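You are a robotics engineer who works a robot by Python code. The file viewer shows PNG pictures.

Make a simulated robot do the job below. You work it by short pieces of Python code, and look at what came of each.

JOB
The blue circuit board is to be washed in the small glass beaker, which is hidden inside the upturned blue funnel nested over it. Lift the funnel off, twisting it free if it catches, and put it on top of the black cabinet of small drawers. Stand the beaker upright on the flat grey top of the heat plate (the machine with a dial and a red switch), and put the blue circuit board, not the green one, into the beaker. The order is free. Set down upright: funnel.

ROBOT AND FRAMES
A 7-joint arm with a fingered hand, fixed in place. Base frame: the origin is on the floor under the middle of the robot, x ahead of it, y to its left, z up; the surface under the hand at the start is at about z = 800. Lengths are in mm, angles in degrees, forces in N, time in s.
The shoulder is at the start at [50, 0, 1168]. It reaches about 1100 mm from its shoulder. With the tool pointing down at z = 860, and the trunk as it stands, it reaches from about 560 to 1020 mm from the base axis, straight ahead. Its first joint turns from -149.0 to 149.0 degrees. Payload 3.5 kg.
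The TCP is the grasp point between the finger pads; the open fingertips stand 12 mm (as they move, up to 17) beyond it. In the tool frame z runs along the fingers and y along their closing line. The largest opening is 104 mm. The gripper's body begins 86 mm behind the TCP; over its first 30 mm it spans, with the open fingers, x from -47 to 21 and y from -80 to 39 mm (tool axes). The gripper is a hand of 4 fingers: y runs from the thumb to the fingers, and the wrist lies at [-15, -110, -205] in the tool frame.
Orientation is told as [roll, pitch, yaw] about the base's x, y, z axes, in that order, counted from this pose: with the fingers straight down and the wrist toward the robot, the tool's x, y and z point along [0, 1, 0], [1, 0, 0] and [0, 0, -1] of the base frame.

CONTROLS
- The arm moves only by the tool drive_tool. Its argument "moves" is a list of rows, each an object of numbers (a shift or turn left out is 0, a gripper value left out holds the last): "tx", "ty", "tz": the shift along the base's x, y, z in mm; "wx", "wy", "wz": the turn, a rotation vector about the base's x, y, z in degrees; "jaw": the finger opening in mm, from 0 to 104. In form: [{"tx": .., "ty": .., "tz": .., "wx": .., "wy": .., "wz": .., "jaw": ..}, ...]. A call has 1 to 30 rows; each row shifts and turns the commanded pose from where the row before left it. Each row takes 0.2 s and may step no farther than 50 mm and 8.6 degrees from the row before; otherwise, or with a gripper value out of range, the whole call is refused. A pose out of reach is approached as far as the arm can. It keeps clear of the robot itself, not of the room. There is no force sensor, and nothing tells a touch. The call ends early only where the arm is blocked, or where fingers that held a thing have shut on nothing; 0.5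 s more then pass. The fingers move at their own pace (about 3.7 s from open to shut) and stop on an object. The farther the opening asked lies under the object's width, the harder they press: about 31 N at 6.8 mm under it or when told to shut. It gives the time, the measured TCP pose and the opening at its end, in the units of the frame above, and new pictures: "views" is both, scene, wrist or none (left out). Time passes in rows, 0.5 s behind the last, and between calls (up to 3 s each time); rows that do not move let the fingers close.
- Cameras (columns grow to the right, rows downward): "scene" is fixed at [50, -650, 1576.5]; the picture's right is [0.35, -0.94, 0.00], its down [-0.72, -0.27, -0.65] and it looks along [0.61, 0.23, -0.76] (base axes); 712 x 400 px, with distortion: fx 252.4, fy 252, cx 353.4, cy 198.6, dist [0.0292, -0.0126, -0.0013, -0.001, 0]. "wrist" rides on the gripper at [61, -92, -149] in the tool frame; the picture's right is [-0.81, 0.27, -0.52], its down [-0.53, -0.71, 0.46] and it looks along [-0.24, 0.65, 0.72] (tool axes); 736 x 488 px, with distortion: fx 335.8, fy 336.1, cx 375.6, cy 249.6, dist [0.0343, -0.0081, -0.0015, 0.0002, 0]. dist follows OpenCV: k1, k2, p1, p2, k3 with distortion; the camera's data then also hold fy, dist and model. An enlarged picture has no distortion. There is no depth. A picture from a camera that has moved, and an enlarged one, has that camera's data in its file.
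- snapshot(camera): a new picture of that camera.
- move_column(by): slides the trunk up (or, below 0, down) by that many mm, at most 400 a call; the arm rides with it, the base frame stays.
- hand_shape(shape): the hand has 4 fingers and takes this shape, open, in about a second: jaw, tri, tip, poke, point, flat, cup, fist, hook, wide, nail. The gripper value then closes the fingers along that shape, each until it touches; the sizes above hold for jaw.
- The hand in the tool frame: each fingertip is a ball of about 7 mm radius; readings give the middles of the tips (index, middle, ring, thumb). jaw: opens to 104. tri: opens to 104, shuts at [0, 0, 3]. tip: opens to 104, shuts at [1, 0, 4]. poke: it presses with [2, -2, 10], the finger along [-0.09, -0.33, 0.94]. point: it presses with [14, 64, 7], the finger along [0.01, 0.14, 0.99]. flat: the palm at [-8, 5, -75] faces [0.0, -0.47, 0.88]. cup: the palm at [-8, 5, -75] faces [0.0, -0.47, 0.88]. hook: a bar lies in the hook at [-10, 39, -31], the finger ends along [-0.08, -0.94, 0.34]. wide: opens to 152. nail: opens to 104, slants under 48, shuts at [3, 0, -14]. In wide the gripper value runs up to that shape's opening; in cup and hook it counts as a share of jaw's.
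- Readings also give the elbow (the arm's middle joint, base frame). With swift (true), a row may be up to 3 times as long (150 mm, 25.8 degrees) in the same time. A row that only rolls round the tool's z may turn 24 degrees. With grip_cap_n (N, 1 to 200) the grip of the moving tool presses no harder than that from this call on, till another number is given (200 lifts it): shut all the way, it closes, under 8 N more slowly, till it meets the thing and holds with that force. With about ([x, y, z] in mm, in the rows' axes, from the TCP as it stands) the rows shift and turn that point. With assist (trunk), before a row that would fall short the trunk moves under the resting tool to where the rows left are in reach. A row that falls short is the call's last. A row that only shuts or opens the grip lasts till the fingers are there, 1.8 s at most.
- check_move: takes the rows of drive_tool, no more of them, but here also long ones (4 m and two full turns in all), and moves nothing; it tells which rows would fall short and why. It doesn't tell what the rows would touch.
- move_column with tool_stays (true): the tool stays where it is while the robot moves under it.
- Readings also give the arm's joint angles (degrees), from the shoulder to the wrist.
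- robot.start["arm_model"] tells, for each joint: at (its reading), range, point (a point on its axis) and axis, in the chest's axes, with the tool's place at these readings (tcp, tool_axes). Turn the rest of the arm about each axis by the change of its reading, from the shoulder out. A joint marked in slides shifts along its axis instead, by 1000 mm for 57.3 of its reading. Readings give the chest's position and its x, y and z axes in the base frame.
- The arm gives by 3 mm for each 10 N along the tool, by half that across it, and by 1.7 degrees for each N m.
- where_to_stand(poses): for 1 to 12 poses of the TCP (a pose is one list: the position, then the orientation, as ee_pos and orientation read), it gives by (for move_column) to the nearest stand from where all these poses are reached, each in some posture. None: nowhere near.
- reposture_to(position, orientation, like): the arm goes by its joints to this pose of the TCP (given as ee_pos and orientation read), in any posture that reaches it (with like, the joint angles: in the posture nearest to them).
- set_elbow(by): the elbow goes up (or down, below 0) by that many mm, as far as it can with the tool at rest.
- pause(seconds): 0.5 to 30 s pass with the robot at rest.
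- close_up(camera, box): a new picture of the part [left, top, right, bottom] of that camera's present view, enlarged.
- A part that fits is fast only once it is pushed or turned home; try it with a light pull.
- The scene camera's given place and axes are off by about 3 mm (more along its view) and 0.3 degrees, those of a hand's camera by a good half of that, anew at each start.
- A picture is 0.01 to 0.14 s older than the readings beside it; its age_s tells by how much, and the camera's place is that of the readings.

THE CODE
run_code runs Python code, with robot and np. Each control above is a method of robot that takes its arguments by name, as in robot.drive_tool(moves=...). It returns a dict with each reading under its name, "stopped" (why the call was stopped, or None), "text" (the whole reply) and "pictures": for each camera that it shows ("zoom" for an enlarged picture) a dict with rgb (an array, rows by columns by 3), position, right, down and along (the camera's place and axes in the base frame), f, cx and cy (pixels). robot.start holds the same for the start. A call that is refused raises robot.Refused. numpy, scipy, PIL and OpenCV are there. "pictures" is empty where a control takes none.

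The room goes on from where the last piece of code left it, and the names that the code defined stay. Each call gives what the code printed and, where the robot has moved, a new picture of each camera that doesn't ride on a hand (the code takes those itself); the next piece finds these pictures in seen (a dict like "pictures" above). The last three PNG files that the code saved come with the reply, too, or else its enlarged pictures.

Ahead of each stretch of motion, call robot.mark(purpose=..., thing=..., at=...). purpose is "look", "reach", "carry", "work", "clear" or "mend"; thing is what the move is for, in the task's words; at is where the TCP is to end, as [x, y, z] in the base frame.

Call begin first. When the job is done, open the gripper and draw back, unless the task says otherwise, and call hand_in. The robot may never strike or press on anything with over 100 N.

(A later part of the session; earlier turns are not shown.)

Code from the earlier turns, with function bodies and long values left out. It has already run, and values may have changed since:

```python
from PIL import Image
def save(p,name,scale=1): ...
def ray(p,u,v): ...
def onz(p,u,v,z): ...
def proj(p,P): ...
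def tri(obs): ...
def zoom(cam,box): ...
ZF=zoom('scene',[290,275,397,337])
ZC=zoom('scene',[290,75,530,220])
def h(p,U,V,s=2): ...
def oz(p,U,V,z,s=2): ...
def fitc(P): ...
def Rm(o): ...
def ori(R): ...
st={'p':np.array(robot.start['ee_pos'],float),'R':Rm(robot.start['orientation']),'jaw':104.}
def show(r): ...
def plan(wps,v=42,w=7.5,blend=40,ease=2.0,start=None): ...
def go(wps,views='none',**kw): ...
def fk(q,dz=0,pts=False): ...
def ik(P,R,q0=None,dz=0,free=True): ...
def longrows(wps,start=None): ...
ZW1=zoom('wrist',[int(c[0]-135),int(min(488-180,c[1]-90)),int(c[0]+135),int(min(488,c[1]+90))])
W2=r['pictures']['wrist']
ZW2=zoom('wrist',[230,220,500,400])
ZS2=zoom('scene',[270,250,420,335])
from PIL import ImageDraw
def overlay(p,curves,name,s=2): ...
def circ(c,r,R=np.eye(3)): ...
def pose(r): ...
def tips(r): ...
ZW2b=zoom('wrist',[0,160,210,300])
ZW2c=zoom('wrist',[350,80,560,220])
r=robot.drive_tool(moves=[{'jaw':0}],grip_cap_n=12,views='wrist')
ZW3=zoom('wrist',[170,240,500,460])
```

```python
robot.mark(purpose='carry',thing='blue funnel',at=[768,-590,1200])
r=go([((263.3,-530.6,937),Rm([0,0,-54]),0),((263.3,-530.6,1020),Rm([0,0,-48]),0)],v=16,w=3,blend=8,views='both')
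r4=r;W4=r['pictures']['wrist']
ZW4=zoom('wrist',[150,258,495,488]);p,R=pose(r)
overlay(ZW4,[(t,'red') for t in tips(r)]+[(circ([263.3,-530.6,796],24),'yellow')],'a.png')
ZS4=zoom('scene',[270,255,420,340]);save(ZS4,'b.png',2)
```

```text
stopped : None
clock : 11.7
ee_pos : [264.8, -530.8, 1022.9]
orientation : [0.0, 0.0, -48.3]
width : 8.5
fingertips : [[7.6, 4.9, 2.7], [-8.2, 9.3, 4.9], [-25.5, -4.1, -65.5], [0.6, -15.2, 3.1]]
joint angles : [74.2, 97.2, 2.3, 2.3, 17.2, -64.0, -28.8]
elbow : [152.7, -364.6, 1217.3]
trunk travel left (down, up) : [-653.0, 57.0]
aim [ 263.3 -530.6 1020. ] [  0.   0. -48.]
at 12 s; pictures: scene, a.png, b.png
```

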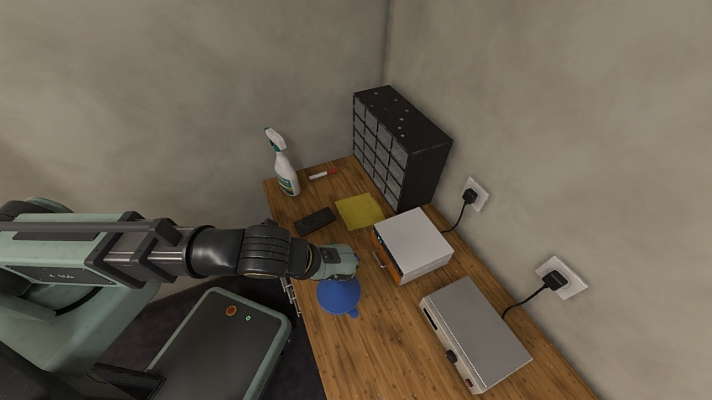

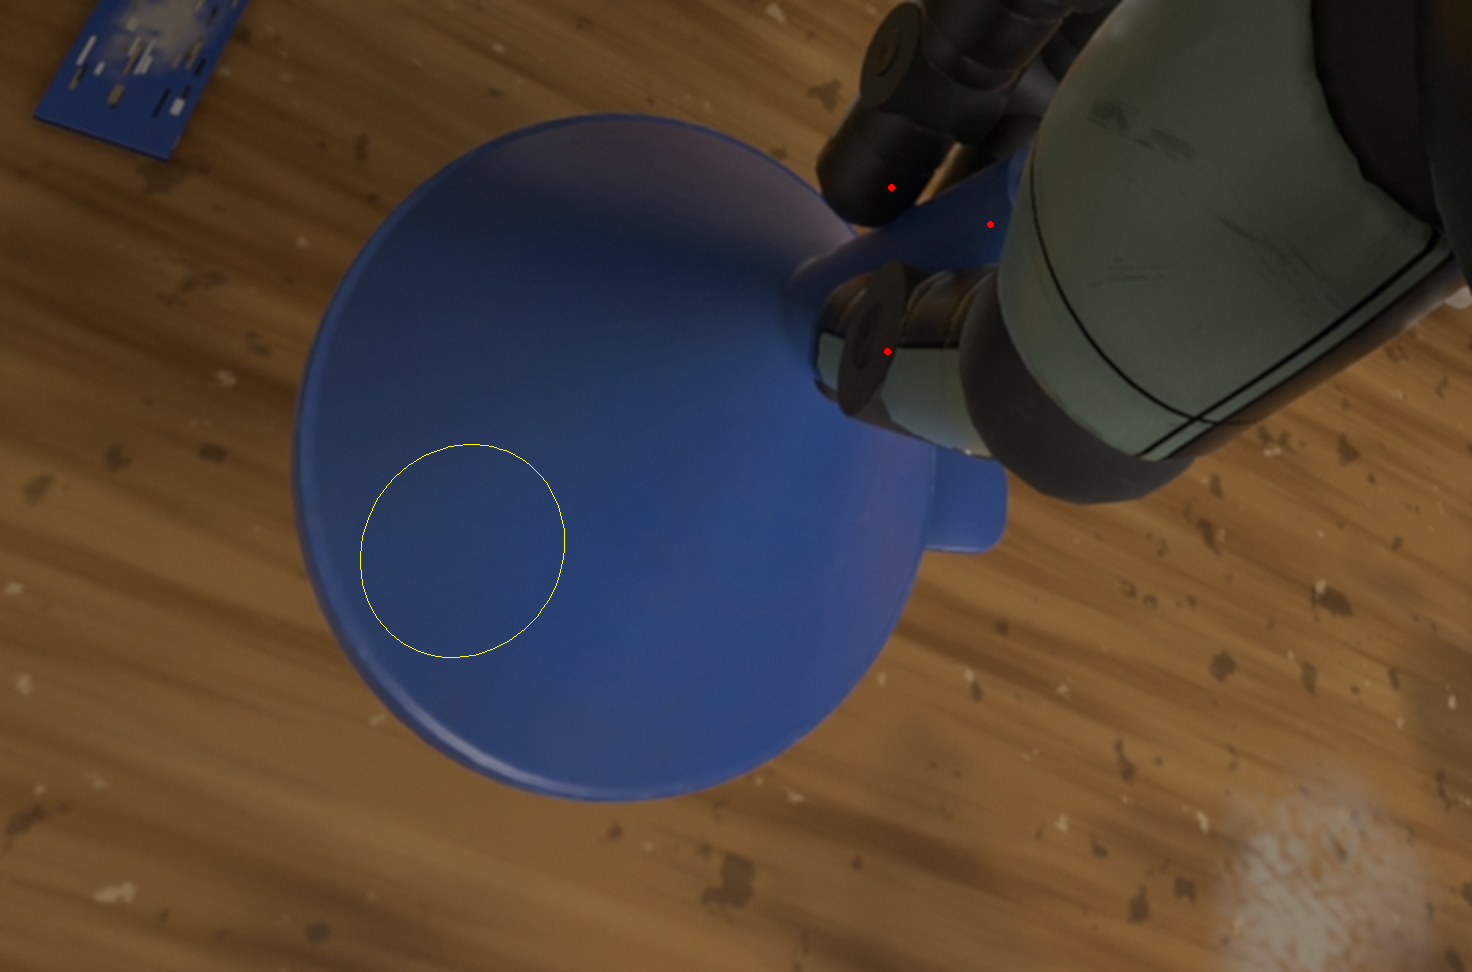

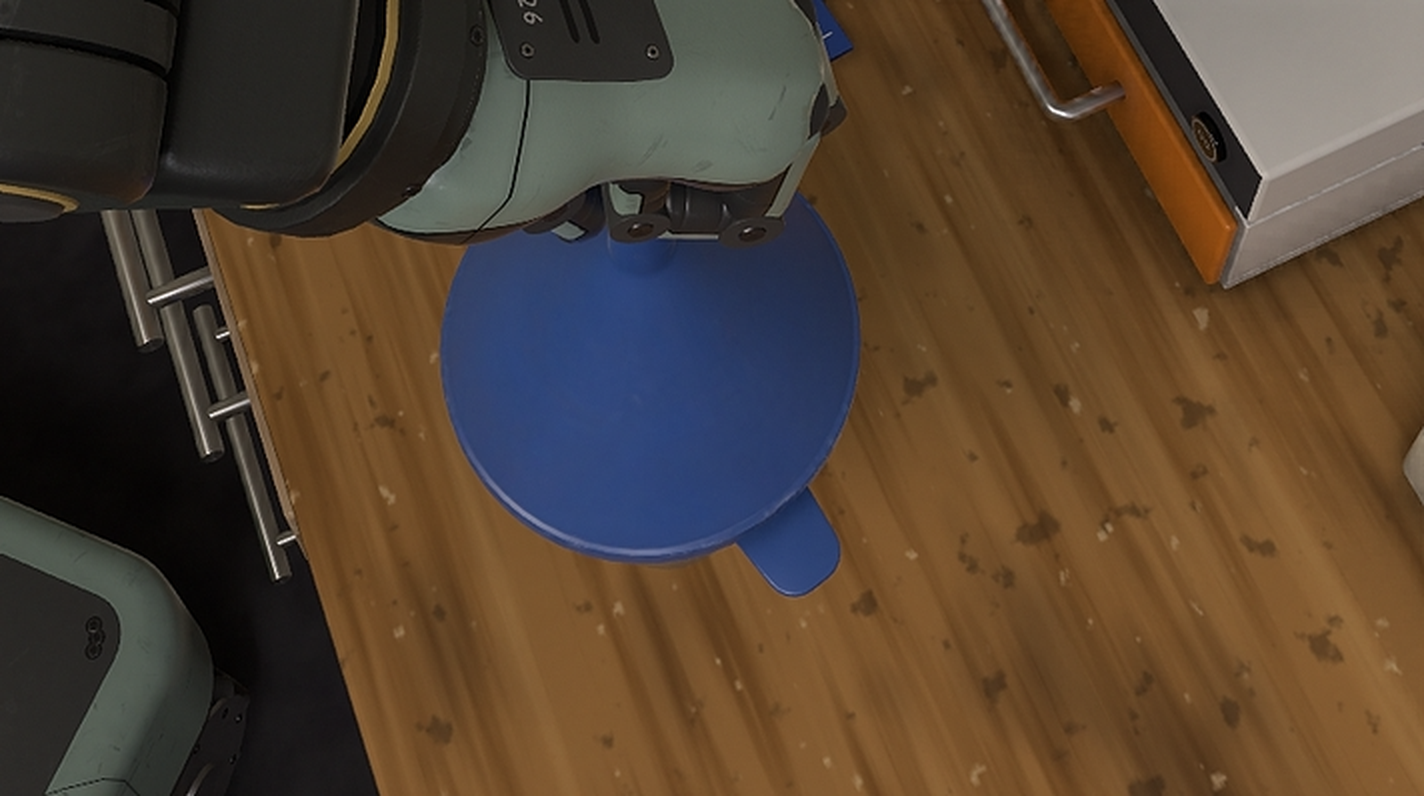

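```python
Z=zoom('scene',[315,300,365,328]);overlay(Z,[(circ([263.3,-530.6,796],30),'yellow')],'a.png')
rim4=[(292,470),(315,335),(385,213),(490,140),(620,113),(740,140),(825,200),(925,555),(865,680),(760,768),(620,801),(480,768),(375,690),(310,580)]
rim4s=[(441,350),(452,265),(470,228),(810,200),(848,265),(860,335),(846,420),(805,487),(720,543),(640,557),(545,537),(475,470)]
for z in (912,917,922,927): print(z,fitc([oz(ZW4,*q,z) for q in rim4]),fitc([oz(ZS4,*q,z) for q in rim4s]))
print(tri([h(ZS4,786,595),h(ZW4,997,545)]))
```

```text
912 (array([ 265.7, -535. ]), np.float64(61.04461125995091), np.float64(0.5198901001859682)) (array([ 266.5, -527.1]), np.float64(59.6290887482051), np.float64(1.5538692945896813))
917 (array([ 265.4, -532.8]), np.float64(59.87292966187008), np.float64(0.5099114034436099)) (array([ 264.8, -528. ]), np.float64(59.18041238441361), np.float64(1.5421772758216434))
922 (array([ 265.1, -530.6]), np.float64(58.70124806379348), np.float64(0.4999327067069643)) (array([ 263.2, -528.9]), np.float64(58.731736020619245), np.float64(1.5304852570518221))
927 (array([ 264.7, -528.4]), np.float64(57.529566465713756), np.float64(0.4899540099658992)) (array([ 261.6, -529.9]), np.float64(58.28305965682745), np.float64(1.5187932382843528))
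(array([ 215.3, -588.4,  917.8]), [1.5, 1.5])
at 12 s; pictures: a.png
```

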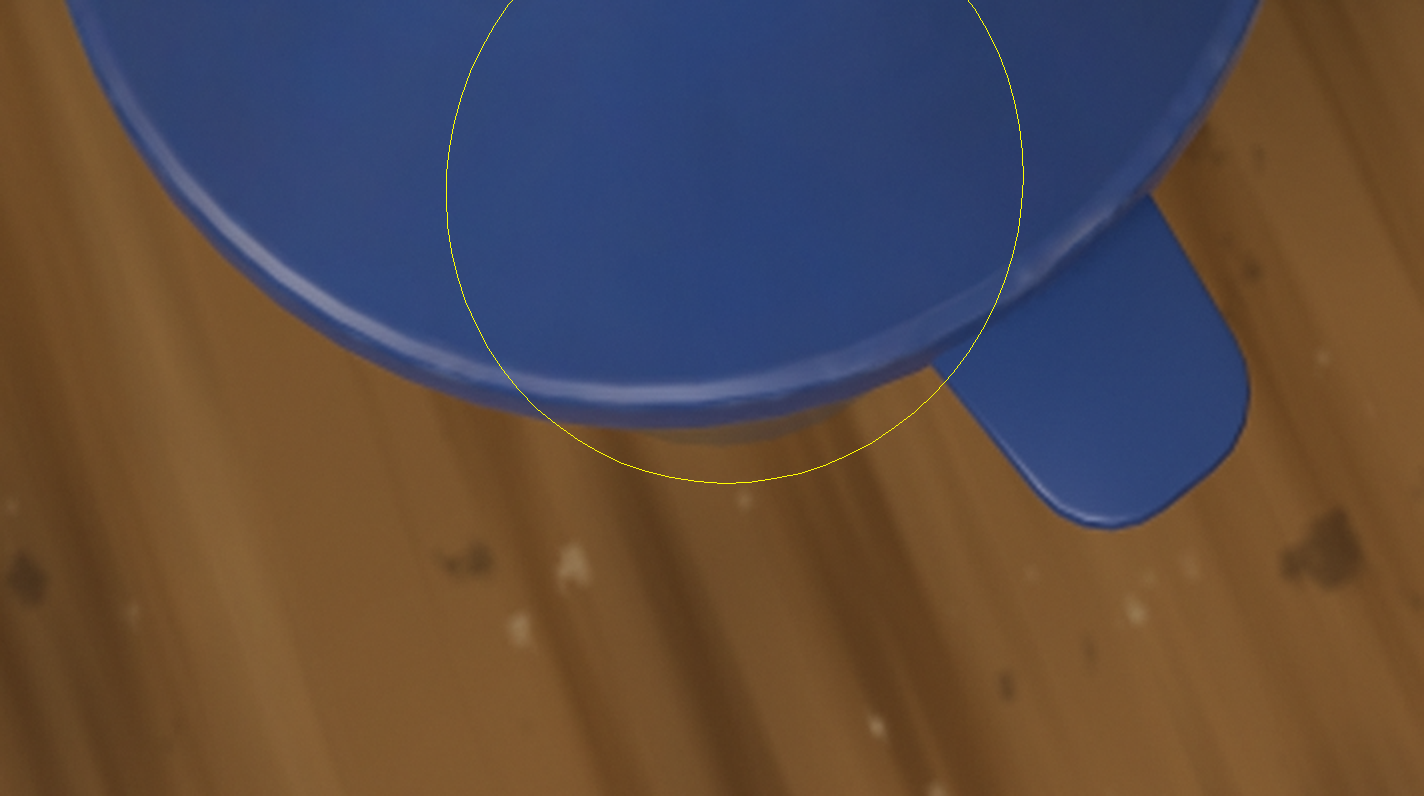

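```python
robot.mark(purpose='carry',thing='blue funnel',at=[770,-587,1203])
wps=[((490,-556,1236),Rm([0,0,-47]),0),((765,-586,1238),Rm([0,0,-46]),0),((770,-587,1220),None,0)]
rows,_=plan(wps,v=38,blend=40);c=robot.check_move(moves=rows)['text'];print(len(rows),c)
if 'every row' in c:
    r=go(wps,v=38,blend=40,views='both');r5=r
    W5=r['pictures']['wrist'];save(W5,'a.png',2)
    ZS5=zoom('scene',[340,85,500,175]);save(ZS5,'b.png',2)
    ZK=zoom('scene',[305,285,375,325]);save(ZK,'c.png',2)
```

```text
19 every row is in reach
fingertips at the last pose, as now bent (base frame): [[780.0, -585.0, 1219.0], [772.0, -600.0, 1218.0], [750.0, -601.0, 1287.0], [761.0, -576.0, 1219.0]]
stopped : None
clock : 16.6
ee_pos : [772.7, -587.7, 1221.6]
orientation : [0.2, -0.1, -46.1]
width : 6.5
fingertips : [[9.1, 5.1, 4.4], [-8.2, 9.3, 4.9], [-25.5, -4.1, -65.5], [0.6, -15.2, 3.1]]
joint angles : [39.3, 107.6, 13.2, 13.2, -4.2, -70.7, 6.9]
elbow : [611.1, -460.0, 1396.6]
trunk travel left (down, up) : [-653.0, 57.0]
aim [ 770. -587. 1220.] [  0.   0. -46.]
at 17 s; pictures: scene, a.png, b.png, c.png
```

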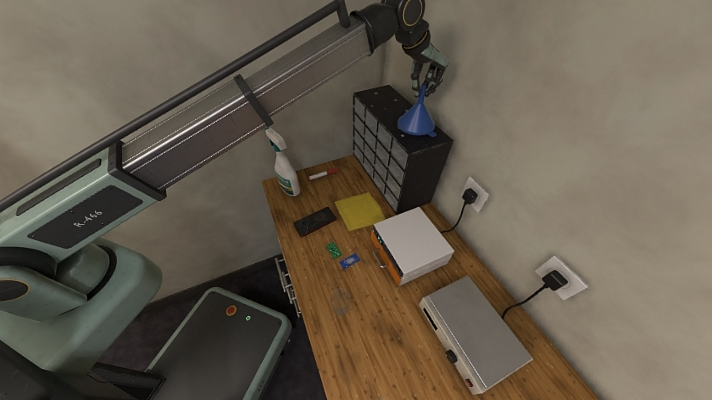

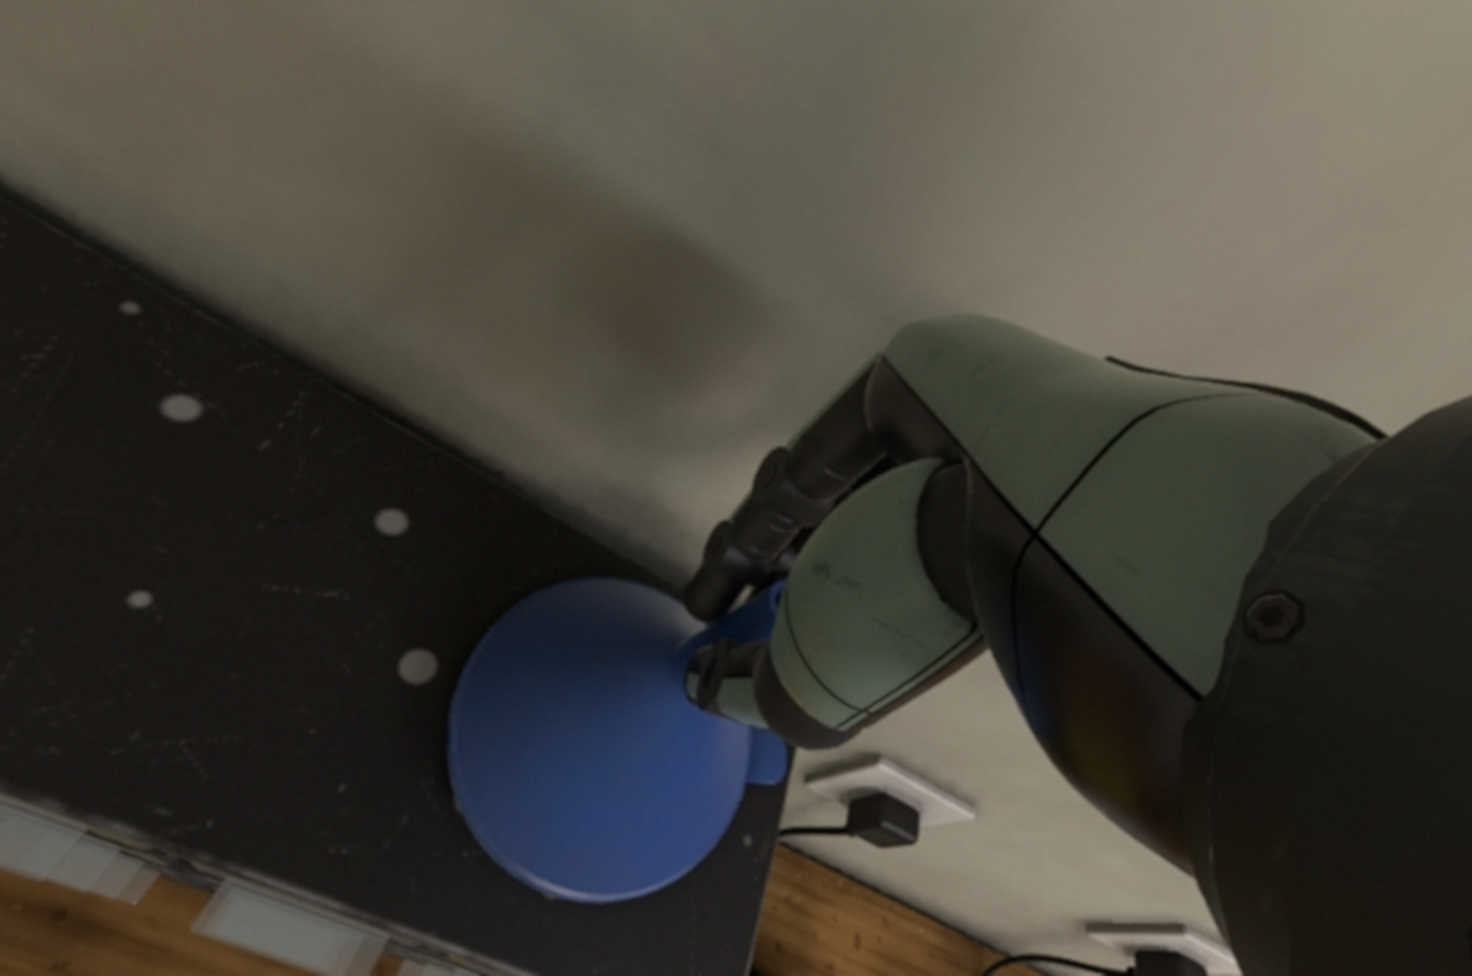

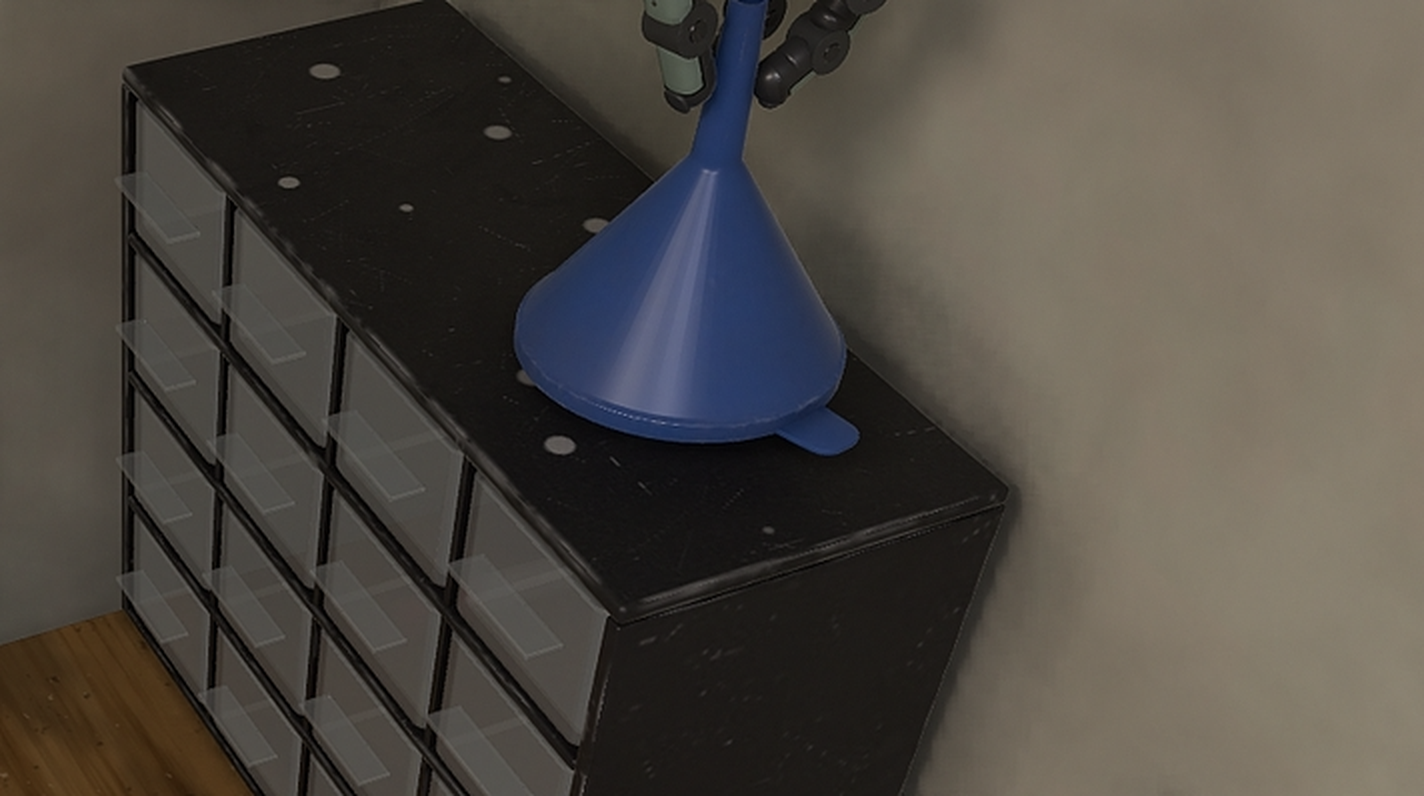

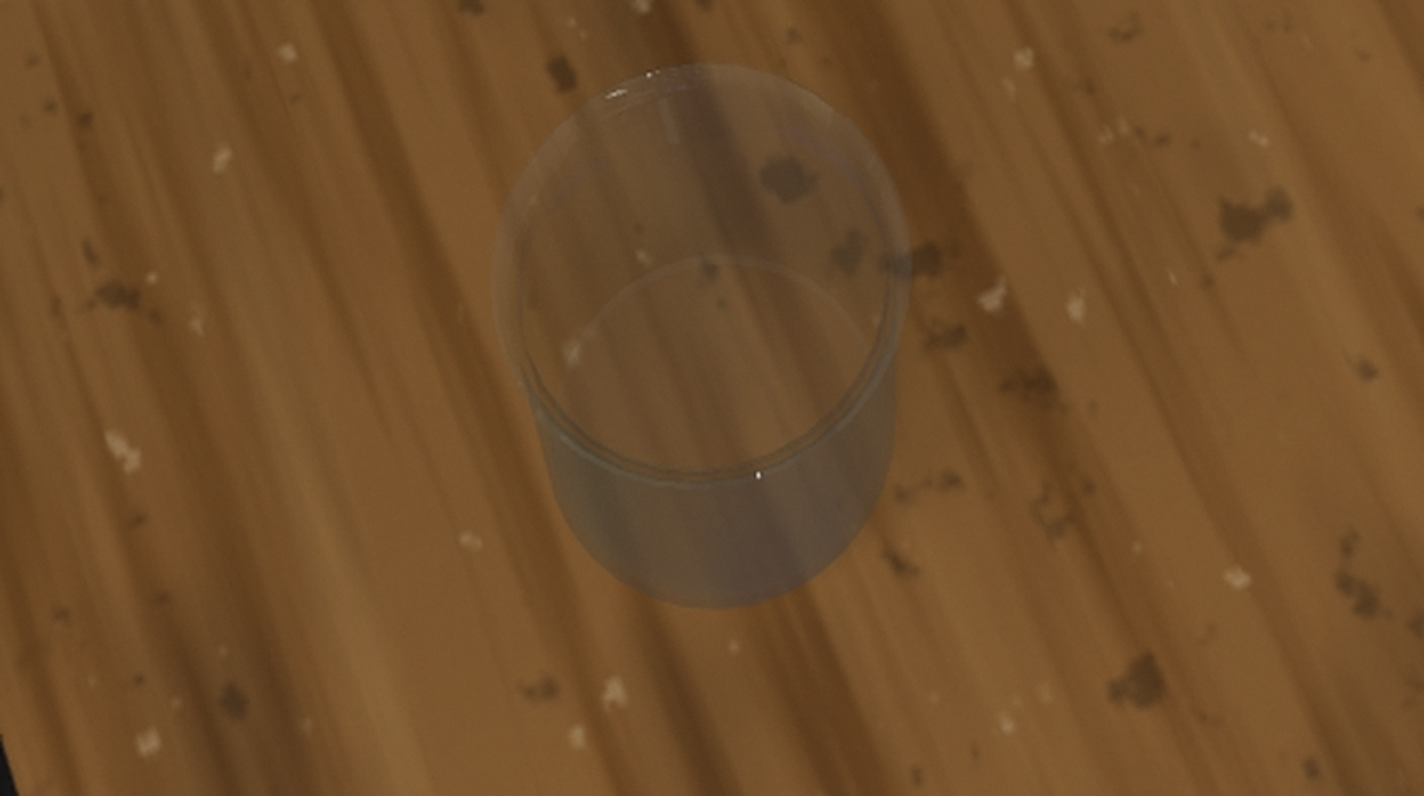

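```python
for a,b in [((504,79),(130,308)),((497,132),(181,408)),((406,208),(139,599)),((768,530),(747,841))]: print(tri([h(ZS5,*a),h(W5,*b)]))
for a,b in [((697,194),(392,522)),((668,241),(418,666))]: print(tri([h(ZC,*a),h(W5,*b)]))
print('tab',tri([h(ZS5,826,454),h(W5,779,782)]),tri([h(ZS5,778,433),h(W5,746,782)]))
rim5=[(447,735),(460,675),(505,610),(600,577),(680,600),(748,770),(715,848),(665,889),(605,902),(530,882),(470,820)]
print(fitc([oz(W5,*q,1121) for q in rim5]))
print('cab edges',[ (lambda P:(P,P[0]-P[1],P[0]+P[1]))(oz(W5,*q,1096)) for q in [(0,182),(600,552),(0,785),(480,958),(795,755),(752,960)]])
overlay(ZS5,[(circ([773,-587.5,1114.5],58),'yellow'),(circ([773,-587.5,1096],58),'red')],'a.png')
top=[(493,285),(510,200),(570,118),(700,63),(820,100),(890,175),(912,270),(893,360),(820,452),(700,490),(590,460),(520,380)]
bot=[(550,470),(580,540),(640,592),(720,608),(800,586),(860,535),(888,465),(720,253),(620,290),(820,285)]
print('bot',fitc([oz(ZK,*q,797) for q in bot]))
for z in (855,860,865,870,875): print(z,fitc([oz(ZK,*q,z) for q in top]))
print('inner',np.linalg.norm(oz(ZK,519,290,866)-oz(ZK,886,270,866)))
```

```text
(array([ 981.2, -476.1, 1093.4]), [1.2, 1.2])
(array([ 934.9, -484.7, 1094.3]), [1.2, 1.2])
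(array([ 862.1, -465.4, 1095.5]), [1.5, 1.5])
(array([ 704.2, -638.9, 1097.1]), [0.6, 0.6])
(array([ 876. , -541. , 1095.5]), [0.9, 0.9])
(array([ 815.9, -536.3, 1096.3]), [1.0, 1.0])
tab (array([ 721.1, -650.4, 1119.4]), [0.8, 0.8]) (array([ 727.1, -634. , 1120.3]), [0.1, 0.1])
(array([ 768.4, -590.9]), np.float64(59.27164003167385), np.float64(0.7949244510691784))
cab edges [(array([1034.6, -446.4, 1096. ]), np.float64(1481.003961807708), np.float64(588.2853884933147)), (array([ 844.6, -620.9, 1096. ]), np.float64(1465.4494865972442), np.float64(223.70164758972567)), (array([ 815.1, -431.4, 1096. ]), np.float64(1246.4785429877415), np.float64(383.6650478172661)), (array([ 716.2, -531.1, 1096. ]), np.float64(1247.2211766424894), np.float64(185.11482149133428)), (array([ 725. , -679.5, 1096. ]), np.float64(1404.4878998097138), np.float64(45.586863658423795)), (array([ 666.1, -622.1, 1096. ]), np.float64(1288.2230980637123), np.float64(43.94461649048935))]
bot (array([ 261.8, -529.9]), np.float64(25.515737356386637), np.float64(0.3737883331345202))
855 (array([ 264.7, -528.6]), np.float64(29.283349358052376), np.float64(0.4064484019124599))
860 (array([ 263.3, -529.5]), np.float64(29.08041554406781), np.float64(0.40363171167077994))
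865 (array([ 261.8, -530.3]), np.float64(28.877481730087833), np.float64(0.4008150214353243))
870 (array([ 260.3, -531.2]), np.float64(28.674547916100362), np.float64(0.39799833119145944))
875 (array([ 258.8, -532. ]), np.float64(28.471614102114437), np.float64(0.39518164094831576))
inner 50.60422915284504
at 17 s; pictures: a.png
```

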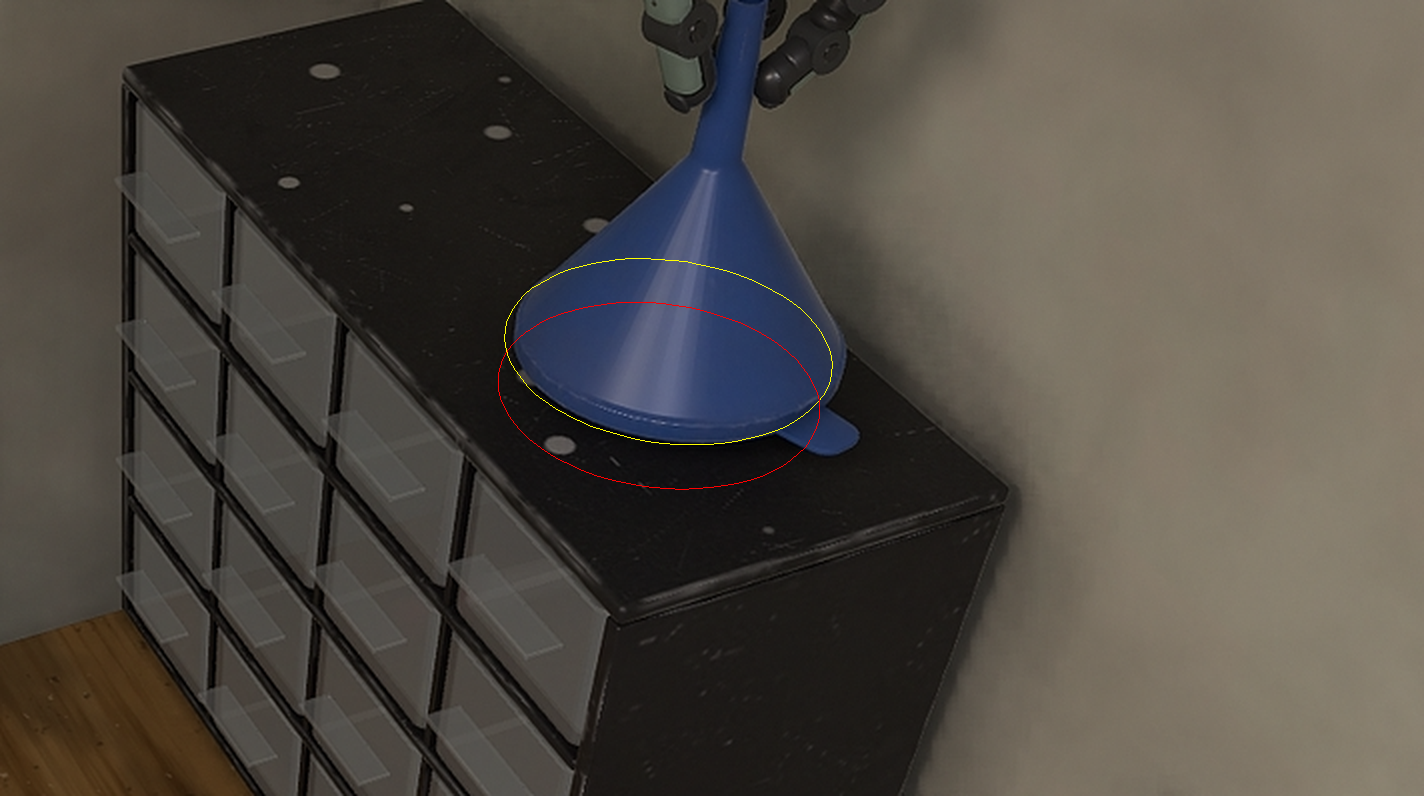

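```python
robot.mark(purpose='carry',thing='blue funnel',at=[769,-588,1201])
r=go([((769,-588,1200.5),None,0)],v=7,ease=1.5,views='both');r6=r
W6=r['pictures']['wrist']
ZS6=zoom('scene',[365,80,480,145]);overlay(ZS6,[(circ([768,-591,1096.5],58.5),'red')],'a.png')
ZW6=zoom('wrist',[150,258,495,488]);overlay(ZW6,[(circ([768,-591,1102.5],58.5),'red')],'b.png')
```

```text
stopped : None
clock : 18.2
ee_pos : [769.5, -587.1, 1203.0]
orientation : [0.2, -0.2, -46.1]
width : 6.5
fingertips : [[9.1, 5.1, 4.4], [-8.2, 9.3, 4.9], [-25.5, -4.1, -65.5], [0.6, -15.2, 3.1]]
joint angles : [39.4, 106.3, 12.9, 12.9, -4.2, -69.4, 6.9]
elbow : [606.9, -455.6, 1379.8]
trunk travel left (down, up) : [-653.0, 57.0]
aim [ 769.  -588.  1200.5] [  0.   0. -46.]
at 18 s; pictures: scene, a.png, b.png
```

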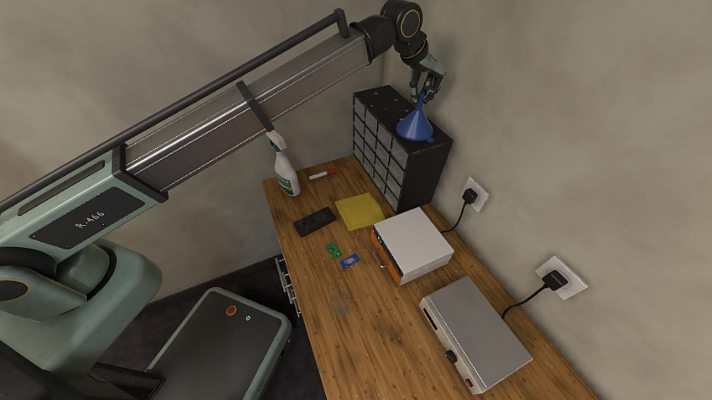

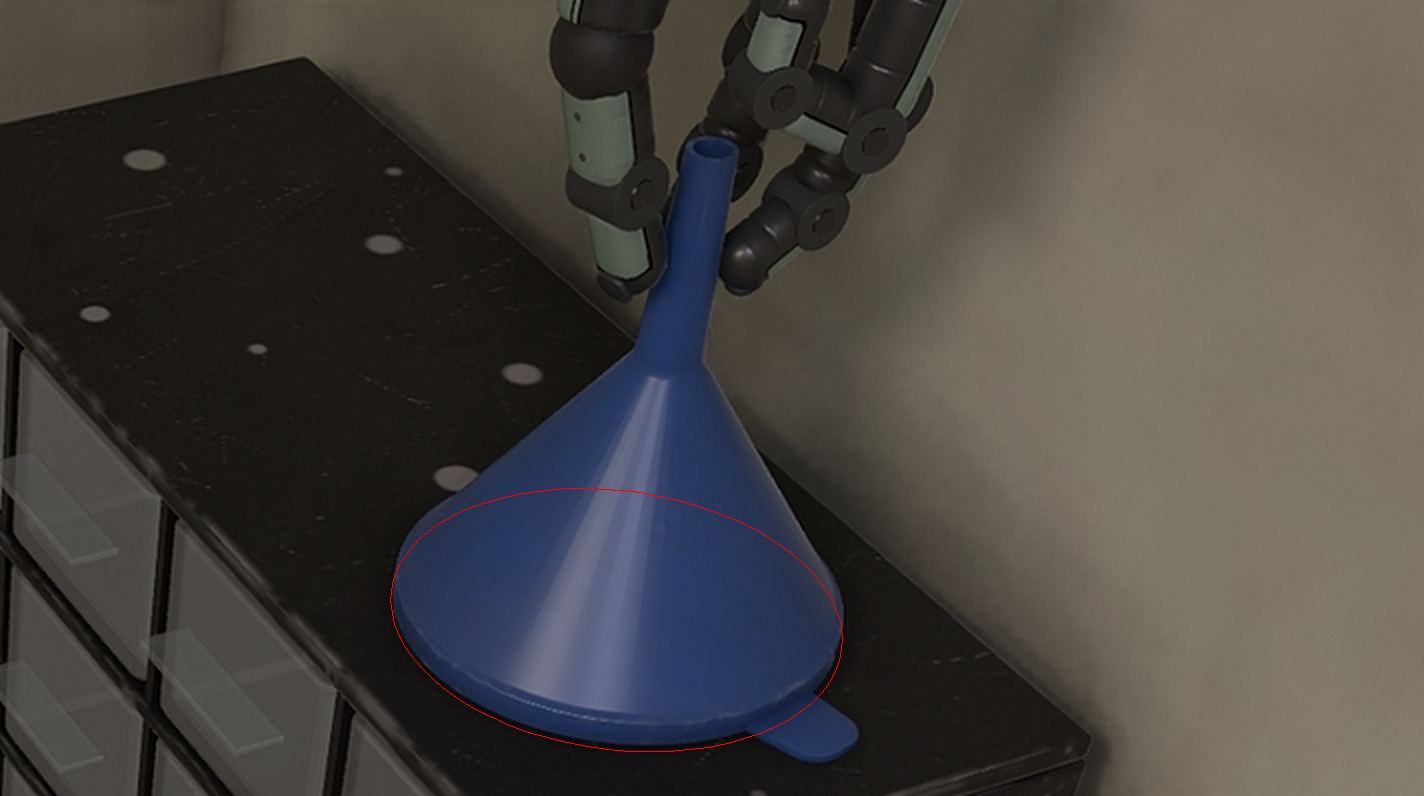

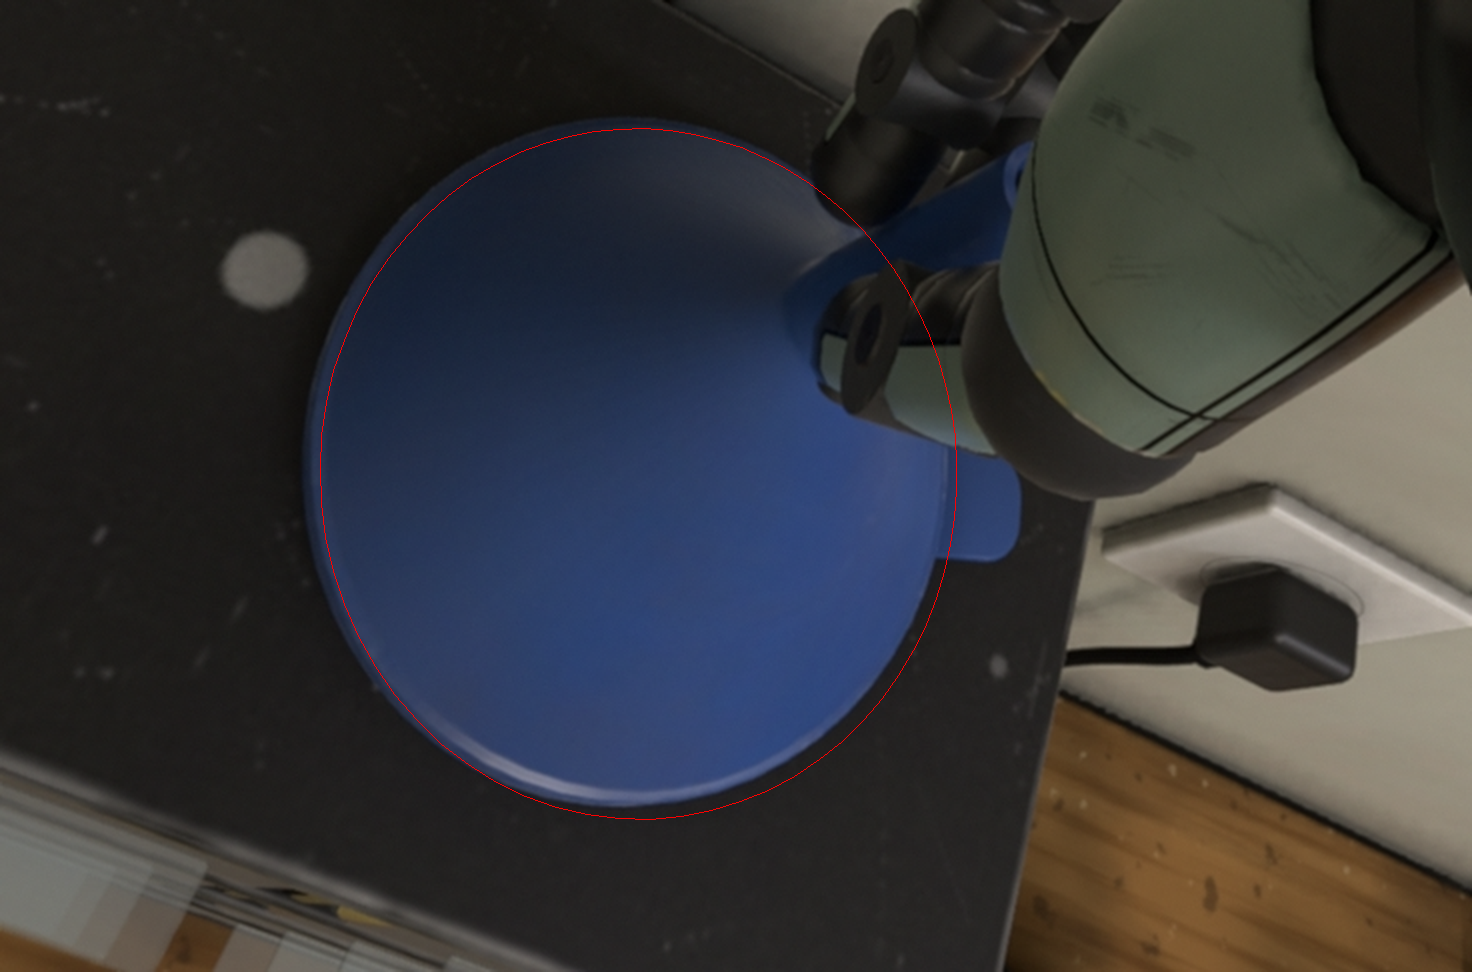

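```python
ZT1=zoom('scene',[290,235,410,303]);ZT2=zoom('scene',[300,290,420,358]);ZT3=zoom('scene',[410,270,530,338]);ZT4=zoom('scene',[420,330,540,398])
robot.mark(purpose='clear',thing='blue funnel',at=[752,-603,1252])
r=robot.drive_tool(moves=[{'tz':-1.5},{'jaw':44}],views='scene');st['jaw']=44;st['p']=st['p']+[0,0,-1.5];show(r)
ZS7=zoom('scene',[365,80,480,145]);save(ZS7,'a.png',2)
if r['width']>36:
    wps=[((752,-603,1252),None,52),((640,-600,1250),Rm([0,0,-49]),62),((275,-532,960),Rm([0,0,-66]),82),((263,-530,905),None,82)]
    rows,_=plan(wps,v=44,blend=25);c=robot.check_move(moves=rows)['text'];print(len(rows),c)
    if 'every row' in c:
        robot.mark(purpose='reach',thing='small glass beaker',at=[263,-530,852])
        r=go(wps,v=44,blend=25,views='both');r8=r;W8=r['pictures']['wrist']
        ZW8=zoom('wrist',[200,250,470,430]);save(ZW8,'b.png',2)
        ZS8=zoom('scene',[365,80,480,165]);save(ZS8,'c.png',2)
```

```text
stopped : None
clock : 19.9
ee_pos : [770.0, -587.9, 1200.6]
orientation : [0.1, -0.1, -46.1]
width : 43.8
fingertips : [[9.0, 29.2, 3.9], [-9.0, 29.0, 3.8], [-25.2, -6.7, -55.4], [0.6, -30.9, 3.3]]
joint angles : [39.3, 106.2, 12.9, 12.9, -4.2, -69.3, 6.9]
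elbow : [607.4, -456.1, 1378.1]
trunk travel left (down, up) : [-653.0, 57.0]
18 every row is in reach
fingertips at the last pose, as now bent (base frame): [[284.0, -552.0, 903.0], [267.0, -560.0, 903.0], [238.0, -533.0, 962.0], [251.0, -501.0, 904.0]]
stopped : None
clock : 24.8
ee_pos : [265.6, -532.0, 906.0]
orientation : [0.0, 0.0, -65.9]
width : 83.3
fingertips : [[8.8, 46.9, 3.2], [-9.1, 48.1, 3.5], [-24.4, -7.0, -55.4], [-0.2, -49.0, 3.0]]
joint angles : [70.3, 83.1, 1.9, 1.9, 3.7, -46.3, -6.1]
elbow : [173.3, -343.1, 1123.5]
trunk travel left (down, up) : [-653.0, 57.0]
aim [ 263. -530.  905.] [  0.   0. -66.]
at 25 s; pictures: scene, a.png, b.png, c.png
```

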